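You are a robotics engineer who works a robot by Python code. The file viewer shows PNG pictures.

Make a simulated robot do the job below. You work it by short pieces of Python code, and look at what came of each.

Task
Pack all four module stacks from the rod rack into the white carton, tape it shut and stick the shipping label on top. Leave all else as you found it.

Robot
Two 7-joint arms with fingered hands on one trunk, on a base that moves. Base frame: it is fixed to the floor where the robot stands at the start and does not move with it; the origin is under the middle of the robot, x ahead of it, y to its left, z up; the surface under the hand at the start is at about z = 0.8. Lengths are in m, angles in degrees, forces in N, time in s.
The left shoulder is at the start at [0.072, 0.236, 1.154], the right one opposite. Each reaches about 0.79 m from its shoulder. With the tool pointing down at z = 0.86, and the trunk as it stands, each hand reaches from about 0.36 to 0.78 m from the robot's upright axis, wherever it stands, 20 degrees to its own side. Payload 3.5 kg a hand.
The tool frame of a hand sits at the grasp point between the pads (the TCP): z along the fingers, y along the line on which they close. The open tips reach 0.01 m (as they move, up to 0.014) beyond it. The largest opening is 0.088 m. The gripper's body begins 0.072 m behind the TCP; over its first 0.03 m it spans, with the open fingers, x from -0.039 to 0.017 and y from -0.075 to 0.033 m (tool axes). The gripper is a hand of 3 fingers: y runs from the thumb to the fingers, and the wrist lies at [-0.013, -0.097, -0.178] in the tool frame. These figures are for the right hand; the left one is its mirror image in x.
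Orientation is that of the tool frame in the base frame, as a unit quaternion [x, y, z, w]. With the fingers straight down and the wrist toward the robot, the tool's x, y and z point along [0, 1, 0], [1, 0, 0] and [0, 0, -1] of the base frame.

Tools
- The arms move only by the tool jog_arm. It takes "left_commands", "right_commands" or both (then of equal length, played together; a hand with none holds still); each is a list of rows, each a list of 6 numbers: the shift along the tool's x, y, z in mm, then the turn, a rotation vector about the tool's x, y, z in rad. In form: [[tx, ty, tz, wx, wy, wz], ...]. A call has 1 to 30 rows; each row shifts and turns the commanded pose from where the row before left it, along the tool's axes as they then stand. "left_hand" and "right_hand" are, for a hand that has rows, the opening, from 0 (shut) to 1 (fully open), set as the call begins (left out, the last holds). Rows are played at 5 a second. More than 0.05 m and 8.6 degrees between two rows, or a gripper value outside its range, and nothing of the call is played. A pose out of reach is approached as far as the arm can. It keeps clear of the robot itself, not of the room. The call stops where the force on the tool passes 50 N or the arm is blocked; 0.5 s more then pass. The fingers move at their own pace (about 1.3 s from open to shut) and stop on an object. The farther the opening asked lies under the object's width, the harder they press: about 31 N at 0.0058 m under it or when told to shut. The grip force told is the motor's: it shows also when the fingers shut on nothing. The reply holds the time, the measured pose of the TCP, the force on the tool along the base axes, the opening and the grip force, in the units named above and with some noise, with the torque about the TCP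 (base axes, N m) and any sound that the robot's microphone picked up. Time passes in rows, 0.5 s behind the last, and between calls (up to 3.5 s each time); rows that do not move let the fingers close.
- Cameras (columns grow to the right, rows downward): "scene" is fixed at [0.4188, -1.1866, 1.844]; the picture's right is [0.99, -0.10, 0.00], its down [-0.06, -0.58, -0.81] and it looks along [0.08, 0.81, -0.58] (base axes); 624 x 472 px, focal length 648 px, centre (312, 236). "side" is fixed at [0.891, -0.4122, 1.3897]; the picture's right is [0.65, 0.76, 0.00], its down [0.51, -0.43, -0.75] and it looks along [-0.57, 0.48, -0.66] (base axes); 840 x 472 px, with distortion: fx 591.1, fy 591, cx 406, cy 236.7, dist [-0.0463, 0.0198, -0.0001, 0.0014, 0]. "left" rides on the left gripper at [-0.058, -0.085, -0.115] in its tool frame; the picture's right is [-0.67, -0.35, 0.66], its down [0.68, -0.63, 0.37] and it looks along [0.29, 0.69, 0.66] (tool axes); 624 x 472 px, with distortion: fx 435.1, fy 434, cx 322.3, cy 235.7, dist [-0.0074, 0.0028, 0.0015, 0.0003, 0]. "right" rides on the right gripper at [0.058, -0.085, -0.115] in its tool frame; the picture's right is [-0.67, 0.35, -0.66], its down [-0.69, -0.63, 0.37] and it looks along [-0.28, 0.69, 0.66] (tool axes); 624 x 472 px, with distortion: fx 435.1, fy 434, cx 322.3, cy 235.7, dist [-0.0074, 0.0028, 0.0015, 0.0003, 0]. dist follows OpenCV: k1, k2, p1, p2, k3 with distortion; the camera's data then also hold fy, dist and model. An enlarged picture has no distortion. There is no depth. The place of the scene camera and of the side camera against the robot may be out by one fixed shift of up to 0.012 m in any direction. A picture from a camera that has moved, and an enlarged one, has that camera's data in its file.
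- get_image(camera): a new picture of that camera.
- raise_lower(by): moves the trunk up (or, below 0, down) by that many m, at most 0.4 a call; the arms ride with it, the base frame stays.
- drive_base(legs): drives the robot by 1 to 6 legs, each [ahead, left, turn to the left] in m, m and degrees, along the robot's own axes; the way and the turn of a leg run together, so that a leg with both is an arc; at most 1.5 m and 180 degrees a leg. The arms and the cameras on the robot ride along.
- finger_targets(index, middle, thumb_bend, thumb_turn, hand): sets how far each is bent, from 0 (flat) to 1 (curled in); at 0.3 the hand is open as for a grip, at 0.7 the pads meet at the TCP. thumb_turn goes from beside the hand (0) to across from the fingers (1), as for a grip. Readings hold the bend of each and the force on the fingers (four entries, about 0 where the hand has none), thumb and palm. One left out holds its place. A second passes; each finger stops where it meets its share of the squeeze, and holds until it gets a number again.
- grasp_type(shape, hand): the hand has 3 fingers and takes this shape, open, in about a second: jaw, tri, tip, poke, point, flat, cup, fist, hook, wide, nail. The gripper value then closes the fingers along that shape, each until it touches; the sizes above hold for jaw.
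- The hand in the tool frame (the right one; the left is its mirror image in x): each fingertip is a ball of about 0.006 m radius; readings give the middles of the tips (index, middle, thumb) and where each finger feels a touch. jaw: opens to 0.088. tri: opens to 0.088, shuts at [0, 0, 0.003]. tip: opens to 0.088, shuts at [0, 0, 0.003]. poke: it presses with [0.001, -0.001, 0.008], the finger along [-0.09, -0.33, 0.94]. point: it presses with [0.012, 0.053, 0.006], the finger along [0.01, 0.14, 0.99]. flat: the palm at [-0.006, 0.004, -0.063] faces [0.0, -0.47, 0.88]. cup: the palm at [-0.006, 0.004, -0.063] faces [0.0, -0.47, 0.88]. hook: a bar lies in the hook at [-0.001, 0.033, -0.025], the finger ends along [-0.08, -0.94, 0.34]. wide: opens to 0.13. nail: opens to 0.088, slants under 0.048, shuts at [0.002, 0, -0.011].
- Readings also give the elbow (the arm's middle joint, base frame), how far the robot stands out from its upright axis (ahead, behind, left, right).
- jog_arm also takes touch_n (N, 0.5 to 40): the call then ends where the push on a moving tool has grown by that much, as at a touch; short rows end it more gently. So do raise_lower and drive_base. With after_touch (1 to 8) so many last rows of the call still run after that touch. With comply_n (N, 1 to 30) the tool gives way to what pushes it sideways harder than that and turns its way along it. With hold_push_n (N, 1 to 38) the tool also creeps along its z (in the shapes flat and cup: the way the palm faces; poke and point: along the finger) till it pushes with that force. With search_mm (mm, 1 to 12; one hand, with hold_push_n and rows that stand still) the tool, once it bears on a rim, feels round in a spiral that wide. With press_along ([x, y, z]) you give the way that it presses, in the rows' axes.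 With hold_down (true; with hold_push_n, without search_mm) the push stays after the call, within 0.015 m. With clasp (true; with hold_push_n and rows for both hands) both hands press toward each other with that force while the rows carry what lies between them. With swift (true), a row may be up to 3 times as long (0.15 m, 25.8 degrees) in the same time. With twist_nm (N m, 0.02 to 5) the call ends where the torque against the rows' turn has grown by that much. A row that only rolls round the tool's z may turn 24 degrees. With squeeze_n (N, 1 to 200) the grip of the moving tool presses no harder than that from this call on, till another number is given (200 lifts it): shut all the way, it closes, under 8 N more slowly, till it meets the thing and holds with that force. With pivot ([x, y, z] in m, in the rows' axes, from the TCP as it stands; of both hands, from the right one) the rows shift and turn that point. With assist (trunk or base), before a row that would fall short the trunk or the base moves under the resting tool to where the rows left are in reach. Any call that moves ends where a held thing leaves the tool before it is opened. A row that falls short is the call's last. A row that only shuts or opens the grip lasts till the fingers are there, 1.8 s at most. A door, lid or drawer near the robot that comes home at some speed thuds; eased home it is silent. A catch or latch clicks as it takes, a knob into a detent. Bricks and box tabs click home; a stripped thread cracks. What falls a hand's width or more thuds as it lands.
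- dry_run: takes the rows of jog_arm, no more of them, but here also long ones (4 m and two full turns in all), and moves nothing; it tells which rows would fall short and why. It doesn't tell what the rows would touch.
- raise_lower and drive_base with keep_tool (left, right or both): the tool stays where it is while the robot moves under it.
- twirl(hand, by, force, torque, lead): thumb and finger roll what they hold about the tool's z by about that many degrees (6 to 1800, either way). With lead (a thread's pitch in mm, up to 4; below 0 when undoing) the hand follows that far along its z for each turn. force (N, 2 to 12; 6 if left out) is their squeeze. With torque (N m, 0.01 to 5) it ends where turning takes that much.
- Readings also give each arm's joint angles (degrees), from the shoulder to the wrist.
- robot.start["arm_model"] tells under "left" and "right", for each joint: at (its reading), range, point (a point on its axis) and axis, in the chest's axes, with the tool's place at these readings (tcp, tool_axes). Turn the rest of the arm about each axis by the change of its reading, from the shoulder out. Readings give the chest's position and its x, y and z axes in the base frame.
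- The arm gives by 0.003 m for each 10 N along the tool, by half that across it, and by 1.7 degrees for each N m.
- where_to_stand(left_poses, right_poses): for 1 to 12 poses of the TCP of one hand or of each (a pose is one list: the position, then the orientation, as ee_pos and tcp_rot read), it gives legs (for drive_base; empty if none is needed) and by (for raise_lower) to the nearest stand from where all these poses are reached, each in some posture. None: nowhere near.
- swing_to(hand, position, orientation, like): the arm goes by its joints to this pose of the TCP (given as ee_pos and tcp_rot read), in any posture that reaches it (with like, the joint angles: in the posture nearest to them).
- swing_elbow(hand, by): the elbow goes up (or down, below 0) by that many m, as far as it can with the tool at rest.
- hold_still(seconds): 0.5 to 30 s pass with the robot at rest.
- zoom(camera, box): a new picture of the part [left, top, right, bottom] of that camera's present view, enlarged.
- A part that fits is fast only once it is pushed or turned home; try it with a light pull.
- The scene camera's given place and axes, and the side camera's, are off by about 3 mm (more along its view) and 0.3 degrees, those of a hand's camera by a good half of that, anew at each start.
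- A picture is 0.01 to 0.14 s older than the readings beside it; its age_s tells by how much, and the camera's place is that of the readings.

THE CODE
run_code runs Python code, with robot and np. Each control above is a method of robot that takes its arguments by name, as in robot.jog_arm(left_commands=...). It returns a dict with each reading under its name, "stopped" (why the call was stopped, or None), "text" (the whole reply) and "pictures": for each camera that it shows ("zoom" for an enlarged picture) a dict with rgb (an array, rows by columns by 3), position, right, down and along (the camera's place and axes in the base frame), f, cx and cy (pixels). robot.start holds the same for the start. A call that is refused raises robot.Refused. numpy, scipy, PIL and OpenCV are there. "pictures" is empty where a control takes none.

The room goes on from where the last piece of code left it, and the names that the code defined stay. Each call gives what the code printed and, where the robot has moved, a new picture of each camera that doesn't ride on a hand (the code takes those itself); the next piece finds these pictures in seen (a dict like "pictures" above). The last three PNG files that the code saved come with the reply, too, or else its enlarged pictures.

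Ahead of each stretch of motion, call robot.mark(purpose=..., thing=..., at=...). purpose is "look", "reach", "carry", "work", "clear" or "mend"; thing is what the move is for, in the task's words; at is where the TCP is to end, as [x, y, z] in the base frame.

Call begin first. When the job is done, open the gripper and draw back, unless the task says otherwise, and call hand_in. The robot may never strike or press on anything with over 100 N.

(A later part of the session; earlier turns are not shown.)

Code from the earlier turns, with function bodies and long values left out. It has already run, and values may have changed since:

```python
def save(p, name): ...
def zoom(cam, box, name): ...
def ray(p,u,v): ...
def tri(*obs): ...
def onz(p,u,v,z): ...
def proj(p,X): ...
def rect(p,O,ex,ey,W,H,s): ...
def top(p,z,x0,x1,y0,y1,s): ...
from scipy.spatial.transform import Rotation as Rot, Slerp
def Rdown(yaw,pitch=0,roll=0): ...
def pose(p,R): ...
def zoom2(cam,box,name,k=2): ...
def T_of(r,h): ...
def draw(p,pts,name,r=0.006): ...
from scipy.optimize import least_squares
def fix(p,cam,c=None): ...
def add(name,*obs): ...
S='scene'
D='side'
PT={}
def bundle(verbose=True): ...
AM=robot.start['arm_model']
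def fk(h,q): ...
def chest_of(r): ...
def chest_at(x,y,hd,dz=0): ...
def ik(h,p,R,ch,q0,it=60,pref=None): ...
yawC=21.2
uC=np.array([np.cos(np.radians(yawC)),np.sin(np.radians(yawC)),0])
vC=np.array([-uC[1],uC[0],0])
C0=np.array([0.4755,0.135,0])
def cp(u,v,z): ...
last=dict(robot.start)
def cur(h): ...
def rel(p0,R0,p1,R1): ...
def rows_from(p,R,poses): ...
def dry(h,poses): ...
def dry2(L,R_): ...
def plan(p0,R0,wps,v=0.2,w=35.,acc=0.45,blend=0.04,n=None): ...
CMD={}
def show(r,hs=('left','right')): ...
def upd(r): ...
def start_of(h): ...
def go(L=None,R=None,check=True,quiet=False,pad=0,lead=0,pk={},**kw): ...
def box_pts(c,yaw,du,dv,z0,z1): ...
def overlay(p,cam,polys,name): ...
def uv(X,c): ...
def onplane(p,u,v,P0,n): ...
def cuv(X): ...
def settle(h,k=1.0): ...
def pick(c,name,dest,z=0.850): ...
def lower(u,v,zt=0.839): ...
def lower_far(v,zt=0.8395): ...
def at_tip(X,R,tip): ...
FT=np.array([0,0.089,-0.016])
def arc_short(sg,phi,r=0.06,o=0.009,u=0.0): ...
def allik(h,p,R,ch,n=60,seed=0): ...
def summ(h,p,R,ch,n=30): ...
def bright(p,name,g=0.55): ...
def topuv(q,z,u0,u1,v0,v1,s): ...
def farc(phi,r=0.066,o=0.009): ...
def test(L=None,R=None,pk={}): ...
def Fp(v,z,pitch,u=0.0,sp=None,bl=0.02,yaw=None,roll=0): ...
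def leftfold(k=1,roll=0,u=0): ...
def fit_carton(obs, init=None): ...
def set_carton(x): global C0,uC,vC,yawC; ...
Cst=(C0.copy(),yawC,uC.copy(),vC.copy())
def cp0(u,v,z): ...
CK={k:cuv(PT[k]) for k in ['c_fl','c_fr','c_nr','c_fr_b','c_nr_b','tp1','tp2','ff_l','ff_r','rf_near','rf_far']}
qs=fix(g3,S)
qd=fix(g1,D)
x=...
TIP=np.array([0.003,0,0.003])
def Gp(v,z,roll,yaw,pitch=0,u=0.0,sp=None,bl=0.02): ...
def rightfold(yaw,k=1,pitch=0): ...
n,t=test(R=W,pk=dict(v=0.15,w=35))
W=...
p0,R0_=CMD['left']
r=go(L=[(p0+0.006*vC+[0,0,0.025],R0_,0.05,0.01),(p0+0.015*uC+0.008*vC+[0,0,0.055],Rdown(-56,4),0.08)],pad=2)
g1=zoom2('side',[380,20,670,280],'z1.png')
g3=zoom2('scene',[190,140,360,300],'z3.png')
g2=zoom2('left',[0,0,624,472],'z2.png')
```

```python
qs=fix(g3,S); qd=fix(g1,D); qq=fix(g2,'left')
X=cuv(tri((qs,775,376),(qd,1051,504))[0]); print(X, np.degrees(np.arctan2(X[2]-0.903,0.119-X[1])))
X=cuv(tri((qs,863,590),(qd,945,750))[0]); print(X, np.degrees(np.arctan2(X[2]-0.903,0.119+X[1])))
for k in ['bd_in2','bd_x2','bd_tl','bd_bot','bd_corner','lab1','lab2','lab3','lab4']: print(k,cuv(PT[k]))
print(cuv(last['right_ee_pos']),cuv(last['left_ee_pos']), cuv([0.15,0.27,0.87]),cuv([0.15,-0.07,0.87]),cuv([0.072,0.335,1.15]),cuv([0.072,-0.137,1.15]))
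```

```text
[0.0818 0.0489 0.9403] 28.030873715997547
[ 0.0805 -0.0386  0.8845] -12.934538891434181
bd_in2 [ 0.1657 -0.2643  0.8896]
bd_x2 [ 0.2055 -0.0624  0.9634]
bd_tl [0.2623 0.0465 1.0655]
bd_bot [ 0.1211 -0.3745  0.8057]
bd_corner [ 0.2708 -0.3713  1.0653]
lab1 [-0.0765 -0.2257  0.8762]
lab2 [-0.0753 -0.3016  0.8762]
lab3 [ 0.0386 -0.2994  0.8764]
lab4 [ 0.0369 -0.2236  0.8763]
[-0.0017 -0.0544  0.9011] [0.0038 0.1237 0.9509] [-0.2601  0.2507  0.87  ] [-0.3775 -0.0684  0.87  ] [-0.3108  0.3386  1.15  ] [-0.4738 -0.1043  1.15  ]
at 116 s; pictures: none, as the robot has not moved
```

```python
def Rax(a,deg): a=np.array(a,float); return Rot.from_rotvec(a/np.linalg.norm(a)*np.radians(deg)).as_matrix()
def wrist_solve(h,Rl,q14):
    m=AM[h]; A=[np.array(a)/np.linalg.norm(a) for a in m['axis']]
    R4=np.eye(3)
    for i in range(4): R4=R4@Rax(A[i],q14[i]-m['at'][i])
    M=R4.T@Rl@np.linalg.inv(np.array(m['tool_axes']).T); a5,a6,a7=A[4:]; t=M@a7
    # a5 . R6 a7 = a5 . t
    c0=(a5@a6)*(a6@a7); ca=a5@a7-c0; sb=a5@np.cross(a6,a7); d=(a5@t-c0)/np.hypot(ca,sb); out=[]
    if abs(d)>1: return out
    for s in (1,-1):
        th6=np.arctan2(sb,ca)+s*np.arccos(d); R6=Rax(a6,np.degrees(th6)); w=R6@a7
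        wp=w-a5*(a5@w); tp=t-a5*(a5@t); th5=np.arctan2(a5@np.cross(wp,tp),wp@tp)
        R7=(Rax(a5,np.degrees(th5))@R6).T@M; th7=Rot.from_matrix(R7).as_rotvec()@a7
        q=np.degrees([th5,th6,th7])+m['at'][4:]; out.append((q+180)%360-180)
    return out
def swivel(h,p,R,ch,n=25):
    """all postures: list of (q, elbow)"""
    c,A=ch; pl=A.T@(np.array(p)-c); Rl=A.T@R; m=AM[h]; rg=np.array(m['range'],float)
    wt=np.array(m['tool_axes'])@(np.array(m['point'][5])-np.array(m['tcp'])); W=pl+Rl@wt; out=[]
    q=np.array([60,60,-60,100,0,0,0.])
    for q3 in np.r_[np.linspace(-60,30,10),np.linspace(-70,-140,8)]:
        if q3==-70: q=np.array([60,60,-60,100,0,0,0.])
        q[2]=q3
        for it in range(25):
            t,Rr,pts,axs=fk(h,np.r_[q[:4],m['at'][4:]]); e=W-pts[5]
            if np.linalg.norm(e)<1e-4: break
            J=np.cross(axs[[0,1,3]],pts[5]-pts[[0,1,3]]).T; dq=np.linalg.solve(J.T@J+1e-5*np.eye(3),J.T@e); dq*=min(1,0.4/np.abs(dq).max()); q[[0,1,3]]+=np.degrees(dq)
        if np.linalg.norm(e)>1e-3 or (q[:4]<rg[:4,0]).any() or (q[:4]>rg[:4,1]).any(): q=np.array([60,60,-60,100,0,0,0.]); continue
        for w in wrist_solve(h,Rl,q): out.append((np.r_[q[:4],w],A@pts[3]+c))
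    return sorted(out,key=lambda a:a[1][2])
def table(h,p,R,ch,step=3,zmin=0.9):
    o=[a for a in swivel(h,p,R,ch) if a[1][2]>zmin]
    for sg in (1,-1):
        for q,e in [a for a in o if a[0][5]*sg>0][::step]: print('    ',q.round(0),e.round(2))
ch=chest_of(last)
print('now'); table('right',*cur('right'),ch)
for psi in (0,35):
    print('hold',psi); table('right',*at_tip(cp(0.02,0.03,0.915),Rdown(yawC+psi,-30),FT),ch)
for psi in (40,70):
    print('near start',psi); table('right',*at_tip(cp(-0.15,-0.04,0.925),Rdown(yawC+psi,-25),FT),ch)
```

```text
now
     [  45.   17.  -30.  110.  162.  115. -176.] [ 0.27 -0.18  0.93]
     [  67.   40.  -60.  111. -167.   91. -136.] [ 0.33 -0.26  1.05]
     [  91.   47.  -90.  111. -152.   69. -107.] [ 0.35 -0.25  1.17]
     [ 116.   40. -120.  111. -146.   46.  -77.] [ 0.35 -0.19  1.27]
     [  45.   17.  -30.  110.   58. -115.   80.] [ 0.27 -0.18  0.93]
     [ 67.  40. -60. 111.  67. -91.  98.] [ 0.33 -0.26  1.05]
     [ 91.  47. -90. 111.  66. -69. 110.] [ 0.35 -0.25  1.17]
     [ 116.   40. -120.  111.   58.  -46.  127.] [ 0.35 -0.19  1.27]
hold 0
     [  44.   26.  -70.  121.  132.   93. -136.] [ 0.25 -0.22  0.93]
     [  78.   30. -100.  121.  139.  105. -106.] [ 0.36 -0.19  1.06]
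     [ 113.   12. -130.  120.  158.  104.  -62.] [ 0.36 -0.05  1.21]
     [ 44.  26. -70. 121.   8. -93.  99.] [ 0.25 -0.22  0.93]
     [  78.   30. -100.  121.   25. -105.  141.] [ 0.36 -0.19  1.06]
     [ 113.   12. -130.  120.   43. -104. -177.] [ 0.36 -0.05  1.21]
hold 35
     [  29.   33.  -40.  115. -155.   45.  171.] [ 0.19 -0.27  0.91]
     [  53.   49.  -70.  116. -180.   30. -132.] [ 0.27 -0.31  1.01]
     [  78.   51. -100.  116.  145.   35.  -82.] [ 0.33 -0.29  1.11]
     [ 103.   40. -130.  116.  125.   53.  -51.] [ 0.36 -0.21  1.2 ]
     [ 29.  33. -40. 115.  49. -45.  15.] [ 0.19 -0.27  0.91]
     [ 53.  49. -70. 116.  15. -30.  63.] [ 0.27 -0.31  1.01]
     [  78.   51. -100.  116.  -17.  -35.  115.] [ 0.33 -0.29  1.11]
     [ 103.   40. -130.  116.  -27.  -53.  157.] [ 0.36 -0.21  1.2 ]
near start 40
     [  -6.   39.  -10.  141. -134.   64.  136.] [ 0.02 -0.33  0.91]
     [  13.   74.  -40.  142. -145.   25. -174.] [ 0.11 -0.42  1.05]
     [  38.   84.  -70.  143.  170.   18. -120.] [ 0.16 -0.42  1.11]
     [  64.   85. -100.  143.  136.   23.  -86.] [ 0.2  -0.41  1.15]
     [  89.   79. -130.  142.  114.   36.  -67.] [ 0.24 -0.38  1.19]
     [ -6.  39. -10. 141.  81. -64. -10.] [ 0.02 -0.33  0.91]
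     [ 13.  74. -40. 142.  48. -25.  19.] [ 0.11 -0.42  1.05]
     [ 38.  84. -70. 143.  -1. -18.  69.] [ 0.16 -0.42  1.11]
     [  64.   85. -100.  143.  -33.  -23.  106.] [ 0.2  -0.41  1.15]
     [  89.   79. -130.  142.  -48.  -36.  131.] [ 0.24 -0.38  1.19]
near start 70
     [  14.   40.  -10.  118. -111.   89.   97.] [ 0.12 -0.33  0.91]
     [ 29.  68. -40. 119. -74.  51.  99.] [ 0.17 -0.4   1.04]
     [ 51.  78. -70. 120. -47.  35.  84.] [ 0.2  -0.41  1.11]
     [  75.   79. -100.  120.  -16.   29.   59.] [ 0.23 -0.39  1.16]
     [  99.   73. -130.  120.   21.   32.   24.] [ 0.27 -0.36  1.22]
     [ 14.  40. -10. 118. 122. -89. -31.] [ 0.12 -0.33  0.91]
     [ 29.  68. -40. 119. 132. -51. -54.] [ 0.17 -0.4   1.04]
     [ 51.  78. -70. 120. 151. -35. -78.] [ 0.2  -0.41  1.11]
     [  75.   79. -100.  120.  179.  -29. -106.] [ 0.23 -0.39  1.16]
     [  99.   73. -130.  120. -143.  -32. -139.] [ 0.27 -0.36  1.22]
at 116 s; pictures: none, as the robot has not moved
```

```python
G0p=cp0(0.0095,0.191,0.832); a0=-0.193*Cst[2]+0.981*Cst[3]; a0/=np.linalg.norm(a0); b0=np.cross(a0,[0,0,1.]); G0R=np.array([a0,b0,[0,0,-1.]]).T   # axes a,b,-n
print(G0p,G0R,np.linalg.det(G0R),np.degrees(np.arctan2(b0[1],b0[0])))
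ez=np.array([0,0,1.])
def gun_pose(v,z,beta,u=0.0):
    t=np.radians(beta); a=np.cos(t)*vC+np.sin(t)*ez; b=-np.sin(t)*vC+np.cos(t)*ez
    return cp(u,v,z),np.array([a,b,uC]).T
def grasp(pitch,ag=0.205,H=(0.005,0.01,-0.042),roll=0):
    Rg=Rot.from_euler('x',pitch,degrees=True).as_matrix()@Rot.from_euler('y',roll,degrees=True).as_matrix()
    return np.array([ag,0.033,0])-Rg@np.array(H),Rg
def mul(A,B): return A[0]+A[1]@B[0],A[1]@B[1]
def inv(A): return -A[1].T@A[0],A[1].T
def wristpt(h,T): return T[0]+T[1]@np.array([0.013 if h=='left' else -0.013,-0.097,-0.178])
for base in [(0,0.095,0,0),(-0.08,0.03,15,0)]:
    ch=chest_at(*base); print('BASE',base,cuv([*base[:2],0]))
    for pitch in (-5,-28):
        g=grasp(pitch)
        for n,G in [('pick',(G0p,G0R)),('start',gun_pose(-0.135,0.86,82)),('top',gun_pose(0.0,0.921,85)),('topend',gun_pose(0.12,0.921,60)),('end',gun_pose(0.135,0.86,45)),('cut',gun_pose(0.145,0.85,75))]:
            T=mul(G,g); print(' ',pitch,n,'wrist',cuv(wristpt('left',T)).round(3)); 
            o=[a for a in swivel('left',*T,ch) if 0.93<a[1][2]<1.25 and a[0][5]<0]
            for q,e in o[::4]: print('        ',q.round(0),e.round(2))
```

```text
[0.4153 0.3165 0.832 ] [[-0.5348  0.845   0.    ]
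 [ 0.845   0.5348  0.    ]
 [ 0.     -0.     -1.    ]] 1.0000000000000002 32.33011108087376
BASE (0, 0.095, 0, 0) [-0.4613  0.1383  0.    ]
  -5 pick wrist [-0.123  0.393  0.958]
         [-20.  48.   0. 133.  32. -86.  87.] [-0.04  0.56  0.96]
         [  1.  89. -40. 135.  28. -79. 133.] [0.08 0.63 1.12]
         [ 35.  96. -80. 136.  25. -78. 146.] [0.12 0.63 1.16]
         [  70.   94. -120.  136.   21.  -78.  157.] [0.16 0.62 1.18]
  -5 start wrist [-0.126 -0.021  1.059]
         [ 55.  10. -50. 103. -13. -70.  -2.] [0.3  0.32 0.95]
         [ 94.  25. -90. 104.  13. -94.  52.] [0.38 0.34 1.14]
  -5 top wrist [-0.126  0.104  1.126]
         [ 52.  27. -40. 131.  11. -83. -10.] [0.3  0.42 0.97]
         [ 90.  50. -80. 132.  20. -95.  41.] [0.35 0.46 1.17]
  -5 topend wrist [-0.126  0.3    1.063]
  -5 end wrist [-0.126  0.346  0.95 ]
         [-12.  45. -10. 134. -93. -33.  88.] [-0.01  0.54  0.94]
         [ 14.  81. -50. 136. -61. -83. 101.] [0.1  0.63 1.07]
         [  47.   86.  -90.  136.  -49. -104.  112.] [0.17 0.62 1.13]
         [  80.   81. -130.  136.  -32. -129.  128.] [0.23 0.59 1.17]
  -5 cut wrist [-0.126  0.283  1.034]
  -28 pick wrist [-0.162  0.385  0.902]
         [-24.  46. -10. 130. -12. -70. 101.] [-0.06  0.54  0.96]
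         [  1.  80. -50. 131.   0. -96. 148.] [0.07 0.63 1.07]
         [  34.   86.  -90.  132.    8. -107.  168.] [0.14 0.62 1.1 ]
         [  67.   80. -130.  131.   18. -117. -171.] [0.21 0.6  1.13]
  -28 start wrist [-0.07   0.019  1.053]
         [ 49.  13. -40. 103.   4. -34. -37.] [0.28 0.35 0.93]
         [ 82.  34. -80. 104. -17. -53.  37.] [0.37 0.4  1.1 ]
  -28 top wrist [-0.07   0.143  1.122]
         [ 46.  34. -30. 127.  30. -49. -39.] [0.28 0.46 0.96]
         [ 78.  60. -70. 129.  -3. -48.  25.] [0.31 0.52 1.14]
  -28 topend wrist [-0.07   0.335  1.043]
         [   3.   47.    0.  136.  160.   -6. -178.] [0.07 0.55 0.93]
         [ 25.  89. -40. 137. -75. -53.  96.] [0.13 0.63 1.13]
         [ 59.  96. -80. 138. -68. -68. 101.] [0.16 0.62 1.18]
         [  93.   94. -120.  138.  -64.  -80.  106.] [0.18 0.61 1.22]
  -28 end wrist [-0.07   0.374  0.922]
         [  -7.   50.  -10.  120. -135.  -49.  140.] [0.02 0.56 0.95]
         [ 16.  80. -50. 122. -89. -83. 123.] [0.11 0.62 1.07]
         [  48.   86.  -90.  122.  -73. -103.  126.] [0.17 0.62 1.13]
         [  80.   80. -130.  122.  -54. -127.  136.] [0.23 0.59 1.17]
  -28 cut wrist [-0.07   0.321  1.023]
         [   5.   54.  -10.  134.   82.   -3. -109.] [0.08 0.57 0.96]
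         [ 32.  86. -50. 135. -73. -40.  78.] [0.15 0.62 1.12]
         [ 65.  91. -90. 136. -68. -57.  86.] [0.18 0.61 1.17]
         [  99.   86. -130.  136.  -61.  -73.   93.] [0.22 0.59 1.23]
BASE (-0.08, 0.03, 15, 0) [-0.5588  0.1049  0.    ]
  -5 pick wrist [-0.123  0.393  0.958]
         [ 20.  49. -20. 105.  41. -81.  76.] [-0.05  0.51  0.95]
         [ 43.  71. -60. 107.  42. -67. 103.] [-0.01  0.56  1.07]
         [  73.   75. -100.  107.   38.  -58.  122.] [0.04 0.56 1.14]
         [ 100.   64. -140.  106.   28.  -49.  150.] [0.11 0.52 1.21]
  -5 start wrist [-0.126 -0.021  1.059]
         [ 52. -19. -20.  75.  -7. -28. -61.] [0.14 0.19 0.95]
         [ 75.   8. -60.  77. -15. -46.  12.] [0.21 0.3  1.03]
         [ 104.   14. -100.   77.   -1.  -62.   60.] [0.24 0.29 1.18]
  -5 top wrist [-0.126  0.104  1.126]
         [ 50.  -0. -20. 103.  22. -52. -61.] [0.14 0.29 0.93]
         [ 77.  34. -60. 104.   6. -52.   7.] [0.19 0.43 1.08]
         [ 109.   40. -100.  105.    1.  -61.   55.] [0.2  0.41 1.24]
  -5 topend wrist [-0.126  0.3    1.063]
         [ 34.  41. -20. 117.  -4. -18.  -6.] [0.02 0.48 0.95]
         [ 59.  68. -60. 118. -44. -45.  73.] [0.05 0.55 1.1 ]
         [  91.   72. -100.  119.  -38.  -67.   96.] [0.08 0.54 1.2 ]
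  -5 end wrist [-0.126  0.346  0.95 ]
         [ 25.  48. -30. 106. -98. -32. 107.] [-0.03  0.5   0.95]
         [ 51.  67. -70. 108. -66. -66. 114.] [0.02 0.55 1.07]
         [  81.   67. -110.  108.  -44.  -93.  128.] [0.08 0.54 1.15]
  -5 cut wrist [-0.126  0.283  1.034]
         [ 36.  44. -30. 115.  -3. -20. -14.] [0.03 0.49 0.96]
         [ 64.  65. -70. 116. -40. -42.  58.] [0.07 0.54 1.1 ]
         [  95.   65. -110.  116.  -36.  -65.   85.] [0.11 0.52 1.2 ]
  -28 pick wrist [-0.162  0.385  0.902]
         [ 16.  52. -30. 106.   2. -64.  96.] [-0.08  0.51  0.95]
         [ 42.  69. -70. 107.   6. -72. 131.] [-0.01  0.56  1.05]
         [  71.   69. -110.  107.   11.  -78.  155.] [0.05 0.55 1.12]
  -28 start wrist [-0.07   0.019  1.053]
         [  56.  -16.  -10.   70.   68.  -35. -129.] [0.15 0.2  0.96]
         [ 70.   9. -50.  71.  13.  -5. -44.] [0.2  0.31 1.02]
         [ 95.  19. -90.  71. -54. -31.  77.] [0.23 0.33 1.14]
         [ 119.    9. -130.   71.  -29.  -59.  112.] [0.23 0.25 1.23]
  -28 top wrist [-0.07   0.143  1.122]
         [  51.  -10.    0.   95.   68.  -64. -106.] [0.14 0.25 0.94]
         [ 59.  21. -30.  95.  66. -32. -86.] [0.16 0.38 0.99]
         [ 84.  43. -70.  96. -30. -14.  34.] [0.18 0.45 1.13]
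  -28 topend wrist [-0.07   0.335  1.043]
         [  37.   43.  -20.  102.  173.  -23. -176.] [0.03 0.49 0.96]
         [  59.   66.  -60.  104. -103.  -42.  127.] [0.05 0.55 1.09]
         [  88.   70. -100.  104.  -77.  -66.  127.] [0.08 0.54 1.18]
  -28 end wrist [-0.07   0.374  0.922]
         [  31.   45.  -30.   88. -139.  -55.  160.] [0.   0.5  0.95]
         [ 53.  62. -70.  89. -95. -77. 145.] [0.04 0.54 1.05]
         [  79.   62. -110.   89.  -64. -104.  149.] [0.1  0.53 1.13]
  -28 cut wrist [-0.07   0.321  1.023]
         [  36.   39.  -20.  101.  134.  -28. -149.] [0.04 0.47 0.95]
         [  57.   63.  -60.  102. -121.  -28.  126.] [0.06 0.54 1.07]
         [  86.   66. -100.  102.  -85.  -52.  117.] [0.09 0.53 1.17]
at 116 s; pictures: none, as the robot has not moved
```

```python
robot.mark(purpose='reach',thing='both short flaps of the carton',at=list(cp(0.042,0,0.895)))
r=upd(robot.grasp_type(shape='wide',hand='left')); show(r,['left']); print(r['left_fingertips'],r['left_bend'])
```

```text
t 116.5 stopped: None
left [0.4416, 0.2419, 0.9508] [0.956, 0.293, -0.013, -0.031] F [-0.2, -0.3, 0.2] M [0.0, -0.03, -0.08] w 0.129 g 0.0 q [67.0, 69.4, -55.6, 122.6, 98.6, -69.5, 31.7] el [0.264, 0.5692, 1.134]
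[[-0.0053, 0.0702, -0.0119], [0.0087, 0.0694, -0.0104], [0.0007, -0.0694, -0.0121]] [0.14, 0.16, 0.0, 1.0]
at 116 s; pictures: scene, side
```

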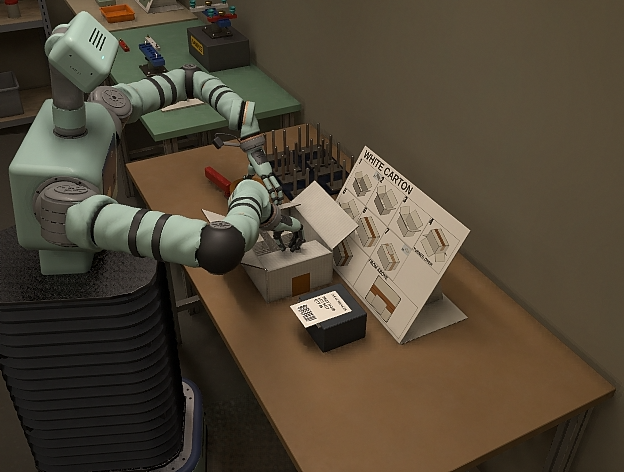

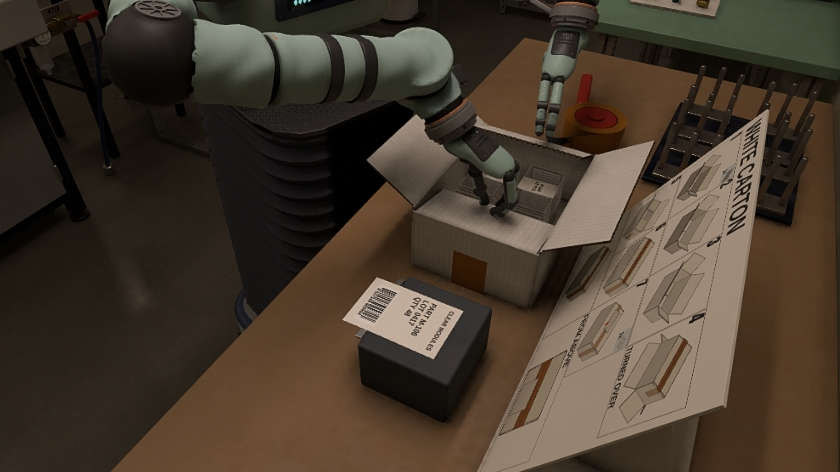

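```python
chN=chest_at(-0.075,0.03,15)
for psi,pt in [(20,-30),(35,-35),(35,-45)]:
    print(psi,pt); table('right',cp(-0.14,-0.21,1.04),Rdown(yawC+psi,pt),chN,step=2,zmin=1.0)
print('old base'); table('right',cp(-0.14,-0.21,1.04),Rdown(yawC+20,-30),chest_of(last),step=2,zmin=1.0)
for psi in (30,50):
    print('near start',psi); table('right',*at_tip(cp(-0.15,-0.02,0.925),Rdown(yawC+psi,-22),FT),chN,zmin=0.95)
for psi in (10,35):
    print('hold',psi); table('right',*at_tip(cp(0.02,0.03,0.915),Rdown(yawC+psi,-30),FT),chN,zmin=0.92)
```

```text
20 -30
     [ 135.  117. -140.  141. -163.   22. -114.] [ 0.13 -0.46  1.23]
     [ 114.  115. -120.  142. -169.   21. -105.] [ 0.13 -0.46  1.24]
     [  94.  115. -100.  142. -172.   21.  -99.] [ 0.14 -0.46  1.25]
     [  75.  115.  -80.  142. -175.   20.  -94.] [ 0.14 -0.46  1.25]
     [  55.  116.  -60.  142. -179.   20.  -87.] [ 0.14 -0.45  1.26]
     [ 35. 117. -40. 141. 174.  20. -77.] [ 0.14 -0.45  1.27]
     [ 11. 124. -20. 139. 150.  22. -50.] [ 0.14 -0.42  1.31]
     [ 135.  117. -140.  141.   28.  -22.   77.] [ 0.13 -0.46  1.23]
     [ 114.  115. -120.  142.   22.  -21.   86.] [ 0.13 -0.46  1.24]
     [  94.  115. -100.  142.   18.  -21.   91.] [ 0.14 -0.46  1.25]
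     [ 75. 115. -80. 142.  15. -20.  97.] [ 0.14 -0.46  1.25]
     [ 55. 116. -60. 142.  11. -20. 103.] [ 0.14 -0.45  1.26]
     [ 35. 117. -40. 141.   4. -20. 113.] [ 0.14 -0.45  1.27]
     [ 11. 124. -20. 139. -19. -22. 141.] [ 0.14 -0.42  1.31]
35 -35
     [-21.  98.  20. 128. -56.   9. 142.] [ 0.13 -0.47  1.19]
     [ 131.  117. -140.  132.   11.    7.   73.] [ 0.13 -0.46  1.23]
     [ 110.  115. -120.  133.   36.    8.   49.] [ 0.13 -0.46  1.24]
     [  90.  115. -100.  133.   48.    9.   38.] [ 0.14 -0.46  1.24]
     [ 70. 115. -80. 133.  56.  11.  32.] [ 0.14 -0.46  1.25]
     [ 50. 115. -60. 133.  62.  13.  27.] [ 0.14 -0.45  1.26]
     [ 29. 117. -40. 132.  67.  15.  22.] [ 0.14 -0.45  1.27]
     [  5. 124. -20. 130.  75.  25.  13.] [ 0.15 -0.42  1.3 ]
     [-21.  98.  20. 128. 129.  -9. -34.] [ 0.13 -0.47  1.19]
     [ 131.  117. -140.  132. -166.   -7. -104.] [ 0.13 -0.46  1.23]
     [ 110.  115. -120.  133. -140.   -8. -127.] [ 0.13 -0.46  1.24]
     [  90.  115. -100.  133. -128.   -9. -137.] [ 0.14 -0.46  1.24]
     [  70.  115.  -80.  133. -119.  -11. -143.] [ 0.14 -0.46  1.25]
     [  50.  115.  -60.  133. -112.  -13. -147.] [ 0.14 -0.45  1.26]
     [  29.  117.  -40.  132. -105.  -16. -151.] [ 0.14 -0.45  1.27]
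     [   5.  124.  -20.  130.  -92.  -25. -154.] [ 0.15 -0.42  1.3 ]
35 -45
     [-31. 101.  20. 128.  63.  17.  16.] [ 0.13 -0.47  1.2 ]
     [ 122.  115. -140.  131.   62.   23.   10.] [ 0.13 -0.46  1.23]
     [ 102.  114. -120.  132.   65.   25.    7.] [ 0.14 -0.46  1.24]
     [  82.  114. -100.  133.   68.   27.    5.] [ 0.14 -0.46  1.24]
     [ 62. 114. -80. 133.  70.  28.   4.] [ 0.14 -0.46  1.25]
     [ 42. 114. -60. 132.  72.  30.   3.] [ 0.14 -0.45  1.25]
     [ 22. 115. -40. 131.  74.  32.   2.] [ 0.15 -0.45  1.26]
     [ -1. 120. -20. 130.  76.  39.  -1.] [ 0.16 -0.43  1.28]
     [ -31.  101.   20.  128. -109.  -17. -155.] [ 0.13 -0.47  1.2 ]
     [ 122.  115. -140.  131. -107.  -23. -159.] [ 0.13 -0.46  1.23]
     [ 102.  114. -120.  132. -102.  -25. -161.] [ 0.14 -0.46  1.24]
     [  82.  114. -100.  133.  -99.  -27. -161.] [ 0.14 -0.46  1.24]
     [  62.  114.  -80.  133.  -96.  -28. -162.] [ 0.14 -0.46  1.25]
     [  42.  114.  -60.  132.  -93.  -30. -162.] [ 0.14 -0.45  1.25]
     [  22.  115.  -40.  131.  -90.  -32. -162.] [ 0.15 -0.45  1.26]
     [  -1.  120.  -20.  130.  -84.  -39. -161.] [ 0.16 -0.43  1.28]
old base
     [  10.  109.  -10.  138. -150.    9. -115.] [ 0.1  -0.42  1.24]
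     [  29.  110.  -30.  140. -156.    9. -109.] [ 0.1  -0.42  1.24]
     [  48.  110.  -50.  141. -158.    9. -107.] [ 0.1  -0.42  1.24]
     [  67.  110.  -70.  141. -160.    9. -107.] [ 0.1  -0.42  1.24]
     [  86.  110.  -90.  141. -161.    9. -108.] [ 0.1  -0.42  1.25]
     [ 105.  110. -110.  141. -162.    9. -108.] [ 0.1  -0.42  1.25]
     [ 124.  110. -130.  141. -163.    9. -109.] [ 0.1  -0.42  1.25]
     [ -31.  111.   30.  136. -161.    8. -103.] [ 0.1  -0.42  1.25]
     [ -11.  112.   10.  137. -169.    8.  -94.] [ 0.1  -0.42  1.25]
     [ 10. 109. -10. 138.  35.  -9.  70.] [ 0.1  -0.42  1.24]
     [ 29. 110. -30. 140.  28.  -9.  76.] [ 0.1  -0.42  1.24]
     [ 48. 110. -50. 141.  26.  -9.  77.] [ 0.1  -0.42  1.24]
     [ 67. 110. -70. 141.  25.  -9.  77.] [ 0.1  -0.42  1.24]
     [ 86. 110. -90. 141.  24.  -9.  77.] [ 0.1  -0.42  1.25]
     [ 105.  110. -110.  141.   23.   -9.   76.] [ 0.1  -0.42  1.25]
     [ 124.  110. -130.  141.   21.   -9.   76.] [ 0.1  -0.42  1.25]
     [-31. 111.  30. 136.  23.  -8.  81.] [ 0.1  -0.42  1.25]
     [-11. 112.  10. 137.  15.  -8.  90.] [ 0.1  -0.42  1.25]
near start 30
near start 50
     [   7.   58.  -20.  136. -133.   48.  160.] [ 0.14 -0.42  0.97]
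     [  29.   79.  -50.  137. -149.   24. -158.] [ 0.21 -0.44  1.08]
     [  54.   85.  -80.  138.  174.   19. -114.] [ 0.24 -0.42  1.14]
     [  79.   84. -110.  138.  140.   23.  -79.] [ 0.27 -0.4   1.18]
     [ 104.   75. -140.  137.  116.   36.  -55.] [ 0.3  -0.35  1.23]
     [  7.  58. -20. 136.  72. -48.   5.] [ 0.14 -0.42  0.97]
     [ 29.  79. -50. 137.  42. -24.  34.] [ 0.21 -0.44  1.08]
     [ 54.  85. -80. 138.   3. -19.  76.] [ 0.24 -0.42  1.14]
     [  79.   84. -110.  138.  -29.  -23.  113.] [ 0.27 -0.4   1.18]
     [ 104.   75. -140.  137.  -46.  -36.  144.] [ 0.3  -0.35  1.23]
hold 10
     [  44.   36.  -60.  115.  145.   78. -131.] [ 0.27 -0.26  0.95]
     [  71.   43.  -90.  116.  147.   85. -103.] [ 0.34 -0.24  1.06]
     [  98.   36. -120.  115.  152.   88.  -75.] [ 0.36 -0.16  1.17]
     [ 44.  36. -60. 115.  10. -78.  94.] [ 0.27 -0.26  0.95]
     [ 71.  43. -90. 116.  16. -85. 126.] [ 0.34 -0.24  1.06]
     [  98.   36. -120.  115.   24.  -88.  157.] [ 0.36 -0.16  1.17]
hold 35
     [  34.   40.  -40.  110. -165.   40. -167.] [ 0.24 -0.3   0.94]
     [  55.   54.  -70.  111.  170.   33. -116.] [ 0.3  -0.32  1.04]
     [  79.   56. -100.  111.  146.   39.  -77.] [ 0.34 -0.29  1.12]
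     [ 101.   47. -130.  110.  131.   52.  -49.] [ 0.36 -0.21  1.2 ]
     [ 34.  40. -40. 110.  36. -40.  34.] [ 0.24 -0.3   0.94]
     [ 55.  54. -70. 111.   7. -33.  81.] [ 0.3  -0.32  1.04]
     [  79.   56. -100.  111.  -14.  -39.  122.] [ 0.34 -0.29  1.12]
     [ 101.   47. -130.  110.  -21.  -52.  158.] [ 0.36 -0.21  1.2 ]
at 116 s; pictures: none, as the robot has not moved
```

```python
chN=chest_at(-0.12,0.05,0)
for psi,pt in [(15,-20),(15,-30)]:
    print('swing',psi,pt); table('right',cp(-0.13,-0.19,1.03),Rdown(yawC+psi,pt),chN,step=3,zmin=1.05)
for psi,pt in [(30,0),(40,-5)]:
    print('near start',psi); table('right',*at_tip(cp(-0.15,-0.02,0.925),Rdown(yawC+psi,pt),FT),chN,zmin=0.95)
for psi in (10,35):
    print('hold',psi); table('right',*at_tip(cp(0.02,0.03,0.915),Rdown(yawC+psi,-30),FT),chN,zmin=0.92)
def tabL(T,ch,n):
    print(' ',n,'wrist',cuv(wristpt('left',T)).round(3)); 
    o=[a for a in swivel('left',*T,ch) if 0.95<a[1][2]<1.28 and a[0][5]<0]
    for q,e in o[::4]: print('        ',q.round(0),e.round(2))
g=grasp(-12)
for n,G in [('pick',(G0p,G0R)),('start',gun_pose(-0.135,0.86,82)),('top',gun_pose(0.0,0.921,85)),('topend',gun_pose(0.12,0.921,60)),('end',gun_pose(0.135,0.86,45)),('cut',gun_pose(0.145,0.85,75))]:
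    tabL(mul(G,g),chN,n)
tabL((cp(0.15,0.08,0.925),Rdown(yawC-10,0)),chN,'far hook')
tabL((cp(0.045,0,0.894),Rdown(yawC-90,0)),chN,'span')
```

```text
swing 15 -20
     [  53.   60.  -30.  117. -141.   68. -173.] [ 0.14 -0.41  1.07]
     [  74.   75.  -60.  118. -133.   46. -152.] [ 0.14 -0.43  1.17]
     [  97.   79.  -90.  119. -135.   32. -134.] [ 0.14 -0.42  1.23]
     [ 121.   75. -120.  118. -150.   20. -104.] [ 0.14 -0.39  1.29]
     [ 53.  60. -30. 117.  77. -68.  44.] [ 0.14 -0.41  1.07]
     [ 74.  75. -60. 118.  71. -46.  52.] [ 0.14 -0.43  1.17]
     [ 97.  79. -90. 119.  62. -32.  63.] [ 0.14 -0.42  1.23]
     [ 121.   75. -120.  118.   40.  -20.   86.] [ 0.14 -0.39  1.29]
swing 15 -30
     [  47.   63.  -30.  121. -145.   53. -163.] [ 0.12 -0.43  1.06]
     [  68.   77.  -60.  122. -149.   35. -134.] [ 0.12 -0.44  1.16]
     [  92.   81.  -90.  122. -165.   27. -106.] [ 0.13 -0.43  1.22]
     [ 116.   77. -120.  122.  167.   25.  -69.] [ 0.13 -0.4   1.28]
     [ 47.  63. -30. 121.  63. -53.  45.] [ 0.12 -0.43  1.06]
     [ 68.  77. -60. 122.  49. -35.  64.] [ 0.12 -0.44  1.16]
     [ 92.  81. -90. 122.  28. -27.  88.] [ 0.13 -0.43  1.22]
     [ 116.   77. -120.  122.   -0.  -25.  123.] [ 0.13 -0.4   1.28]
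near start 30
     [  47.   43.  -40.  128. -159.   96.  175.] [ 0.15 -0.35  0.98]
     [  72.   59.  -70.  129. -145.   67. -155.] [ 0.19 -0.38  1.11]
     [  98.   61. -100.  130. -144.   47. -131.] [ 0.2  -0.35  1.21]
     [ 123.   50. -130.  129. -162.   29.  -89.] [ 0.21 -0.28  1.3 ]
     [ 47.  43. -40. 128.  79. -96.  53.] [ 0.15 -0.35  0.98]
     [ 72.  59. -70. 129.  72. -67.  61.] [ 0.19 -0.38  1.11]
     [  98.   61. -100.  130.   61.  -47.   73.] [ 0.2  -0.35  1.21]
     [ 123.   50. -130.  129.   33.  -29.  105.] [ 0.21 -0.28  1.3 ]
near start 40
     [  45.   48.  -40.  125. -144.   78.  167.] [ 0.14 -0.37  0.99]
     [  69.   62.  -70.  125. -134.   51. -168.] [ 0.17 -0.4   1.11]
     [  94.   64. -100.  126. -136.   32. -144.] [ 0.19 -0.37  1.2 ]
     [ 118.   55. -130.  125. -175.   17.  -85.] [ 0.21 -0.31  1.28]
     [ 45.  48. -40. 125.  80. -78.  31.] [ 0.14 -0.37  0.99]
     [ 69.  62. -70. 125.  73. -51.  39.] [ 0.17 -0.4   1.11]
     [  94.   64. -100.  126.   60.  -32.   52.] [ 0.19 -0.37  1.2 ]
     [ 118.   55. -130.  125.   13.  -17.  103.] [ 0.21 -0.31  1.28]
hold 10
     [  46.   16.  -50.   95.  161.   57. -148.] [ 0.15 -0.22  0.92]
     [  70.   28.  -80.   95.  160.   60. -111.] [ 0.22 -0.25  1.03]
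     [  94.   26. -110.   95.  160.   62.  -77.] [ 0.26 -0.2   1.14]
     [ 117.    9. -140.   94.  163.   63.  -38.] [ 0.24 -0.09  1.22]
     [ 46.  16. -50.  95.  11. -57.  62.] [ 0.15 -0.22  0.92]
     [ 70.  28. -80.  95.  12. -60. 102.] [ 0.22 -0.25  1.03]
     [  94.   26. -110.   95.   14.  -62.  137.] [ 0.26 -0.2   1.14]
     [ 117.    9. -140.   94.   17.  -63.  176.] [ 0.24 -0.09  1.22]
hold 35
     [  47.   21.  -40.   85. -138.   39.  158.] [ 0.16 -0.25  0.94]
     [  65.   35.  -70.   85. -147.   18. -154.] [ 0.21 -0.28  1.02]
     [  85.   36. -100.   86.  142.   17.  -59.] [ 0.25 -0.26  1.11]
     [ 104.   27. -130.   85.  118.   36.  -20.] [ 0.26 -0.2   1.19]
     [ 47.  21. -40.  85.  62. -39.  -2.] [ 0.16 -0.25  0.94]
     [ 65.  35. -70.  85.  42. -18.  35.] [ 0.21 -0.28  1.02]
     [  85.   36. -100.   86.  -30.  -17.  130.] [ 0.25 -0.26  1.11]
     [ 104.   27. -130.   85.  -43.  -36.  179.] [ 0.26 -0.2   1.19]
  pick wrist [-0.137  0.39   0.943]
         [  2.  56. -10. 112.  29. -75.  89.] [-0.05  0.54  0.97]
         [ 23.  82. -50. 113.  29. -69. 122.] [0.01 0.58 1.09]
         [ 55.  88. -90. 114.  26. -66. 138.] [0.06 0.57 1.14]
         [  86.   82. -130.  113.   22.  -64.  156.] [0.11 0.54 1.19]
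  start wrist [-0.111 -0.006  1.057]
         [ 56.   9. -30.  81.  -7. -31. -32.] [0.19 0.27 0.96]
         [ 79.  29. -70.  83. -15. -47.  30.] [0.25 0.33 1.08]
         [ 106.   29. -110.   83.   -5.  -62.   71.] [0.26 0.3  1.2 ]
  top wrist [-0.111  0.118  1.124]
         [ 49.  24. -20. 107.  26. -48. -48.] [0.17 0.36 0.96]
         [ 73.  53. -60. 108.   3. -46.  13.] [0.2  0.45 1.11]
         [ 104.   58. -100.  109.   -6.  -55.   55.] [0.21 0.43 1.23]
  topend wrist [-0.111  0.313  1.055]
         [ 21.  54. -10. 119. -44. -13.  37.] [0.03 0.52 0.98]
         [ 44.  83. -50. 120. -55. -48.  87.] [0.06 0.57 1.12]
         [ 76.  88. -90. 121. -49. -65. 100.] [0.09 0.56 1.19]
         [ 108.   83. -130.  120.  -40.  -82.  113.] [0.11 0.53 1.25]
  end wrist [-0.111  0.356  0.94 ]
         [  12.   58.  -20.  107. -101.  -43.  119.] [-0.01  0.53  0.97]
         [ 36.  78. -60. 108. -69. -75. 122.] [0.05 0.57 1.08]
         [  66.   81. -100.  108.  -51.  -97.  132.] [0.1  0.55 1.14]
         [  95.   71. -140.  107.  -25. -124.  151.] [0.16 0.51 1.2 ]
  cut wrist [-0.111  0.297  1.03 ]
         [ 24.  58. -20. 117. -28. -14.  14.] [0.04 0.53 0.99]
         [ 50.  80. -60. 118. -52. -41.  70.] [0.08 0.56 1.12]
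         [  81.   82. -100.  118.  -48.  -59.   86.] [0.11 0.54 1.19]
         [ 112.   72. -140.  117.  -36.  -81.  105.] [0.15 0.49 1.26]
  far hook wrist [0.057 0.11  1.103]
         [ 67.   9.  10.  56.  22. -93.  43.] [0.22 0.27 1.01]
         [ 67.  19. -10.  56.  39. -92.  54.] [0.23 0.32 1.03]
         [ 76.  36. -50.  57.  66. -80.  68.] [0.24 0.37 1.09]
         [ 93.  42. -90.  57.  87. -61.  74.] [0.25 0.37 1.16]
         [ 110.   36. -130.   57.  112.  -39.   69.] [0.25 0.33 1.23]
  span wrist [0.058 0.097 1.072]
         [  67.    7.   10.   51.   70. -108.  -23.] [0.22 0.27 1.01]
         [ 67.  16. -10.  51.  85. -99. -21.] [0.23 0.3  1.02]
         [ 75.  32. -50.  52. 113. -76. -24.] [0.24 0.35 1.07]
         [ 90.  37. -90.  52. 146. -56. -38.] [0.25 0.36 1.14]
         [ 106.   32. -130.   52. -166.  -47.  -64.] [0.26 0.31 1.2 ]
at 116 s; pictures: none, as the robot has not moved
```

```python
robot.mark(purpose='reach',thing='long flaps of the carton',at=list(cp(0.045,0,0.894)))
r=upd(robot.drive_base(legs=[[-0.11,-0.045,0]],keep_tool='both')); show(r); print(r['robot x, y, heading'],r['chest position'],r['right_finger forces'])
CMD.clear()
Rspan=Rdown(yawC-84,0)
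pR,RR=cur('right'); pL,RL=cur('left')
WR=[(pR+[0,0,0.06]-0.012*vC,RR,0.1,0.02),(cp(-0.05,-0.13,1.01),Rdown(22,-8,5),0.15,0.04),(cp(-0.14,-0.2,1.04),Rdown(yawC+12,-24),0.15)]
WL=[(pL+[0,0,0.012]+0.015*uC,RL,0.04,0.01),(cp(0.043,0.01,0.965),Rspan,0.12,0.03),(cp(0.043,0.0,0.93),Rspan,0.06,0.01),(cp(0.043,0.0,0.894),Rspan,0.05)]
print(test(L=WL,R=WR))
```

```text
t 119.7 stopped: None
left [0.4412, 0.2421, 0.9509] [0.956, 0.293, -0.009, -0.032] F [0.4, -0.3, -0.3] M [-0.02, 0.01, -0.02] w 0.1293 g 0.0 q [69.6, 62.4, -53.9, 94.6, 110.3, -72.6, 7.7] el [0.1809, 0.5004, 1.1198]
right [0.4988, 0.0731, 0.8994] [0.628, 0.775, 0.043, -0.055] F [0.1, -0.3, 3.0] M [0.02, -0.04, 0.0] w 0.0072 g 0.0 q [91.1, 32.1, -84.3, 78.5, -137.9, 60.7, -126.6] el [0.264, -0.2269, 1.1429]
[-0.1056, 0.0554, 0.2] [-0.0932, 0.0566, 1.1495] [0.0, 2.0, 0.0, 0.1, 0.1, 0.1]
(15, ['every row is in reach'])
at 120 s; pictures: scene, side
```

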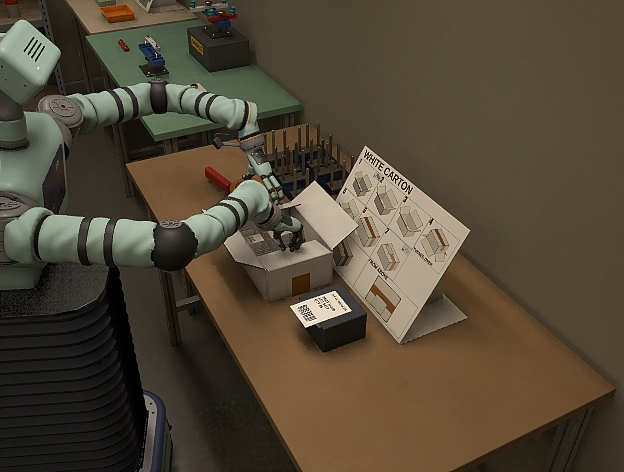

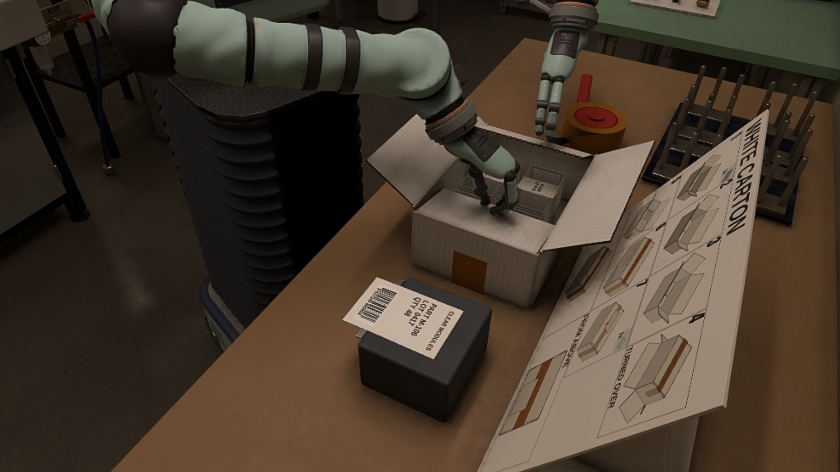

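```python
robot.mark(purpose='work',thing='both short flaps of the carton',at=list(cp(0.043,0,0.894)))
r=go(L=WL,R=WR,pad=2); print(r['left_finger forces'],r.get('left_touch'))
g1=zoom2('side',[380,20,670,280],'z1.png'); g3=zoom2('scene',[190,140,360,300],'z3.png')
ch=chest_of(last); table('right',*cur('right'),ch,step=2,zmin=1.05)
```

```text
t 123.4 stopped: None
left [0.5207, 0.1362, 0.8945] [0.974, 0.227, -0.001, 0.001] F [0.0, -0.1, 4.4] M [-0.09, -0.06, 0.04] w 0.13 g 0.0 q [74.2, 35.2, -53.8, 61.5, 108.0, -69.7, -13.0] el [0.2433, 0.3762, 1.0773]
right [0.4177, -0.1138, 1.04] [0.475, 0.855, 0.182, 0.101] F [-0.7, -0.1, 0.3] M [-0.01, -0.01, -0.03] w 0.0067 g 0.2 q [83.8, 84.3, -74.3, 125.1, -142.3, 37.3, -131.7] el [0.115, -0.4376, 1.2093]
  | ["left joints allow a turn about the tool's z of: [30.0, -140.0]", "right joints allow a turn about the tool's z of: [360.0, -10.0]"]
[0.0, 2.7, 0.1, 0.1, 1.8, 0.1] [None, [0.0081, 0.0745, -0.0056], [-0.0007, -0.0713, -0.0083]]
     [  50.   68.  -30.  123. -142.   61. -163.] [ 0.12 -0.43  1.09]
     [  64.   78.  -50.  124. -140.   48. -147.] [ 0.12 -0.44  1.15]
     [  80.   83.  -70.  124. -142.   39. -135.] [ 0.12 -0.44  1.2 ]
     [  96.   84.  -90.  124. -147.   32. -122.] [ 0.12 -0.43  1.23]
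     [ 113.   83. -110.  124. -156.   27. -106.] [ 0.12 -0.42  1.27]
     [ 128.   78. -130.  124. -174.   23.  -80.] [ 0.12 -0.39  1.31]
     [ 50.  68. -30. 123.  71. -61.  50.] [ 0.12 -0.43  1.09]
     [ 64.  78. -50. 124.  65. -48.  58.] [ 0.12 -0.44  1.15]
     [ 80.  83. -70. 124.  58. -39.  65.] [ 0.12 -0.44  1.2 ]
     [ 96.  84. -90. 124.  50. -32.  75.] [ 0.12 -0.43  1.23]
     [ 113.   83. -110.  124.   38.  -27.   88.] [ 0.12 -0.42  1.27]
     [ 128.   78. -130.  124.   18.  -23.  111.] [ 0.12 -0.39  1.31]
at 123 s; pictures: scene, side, z1.png, z3.png
```

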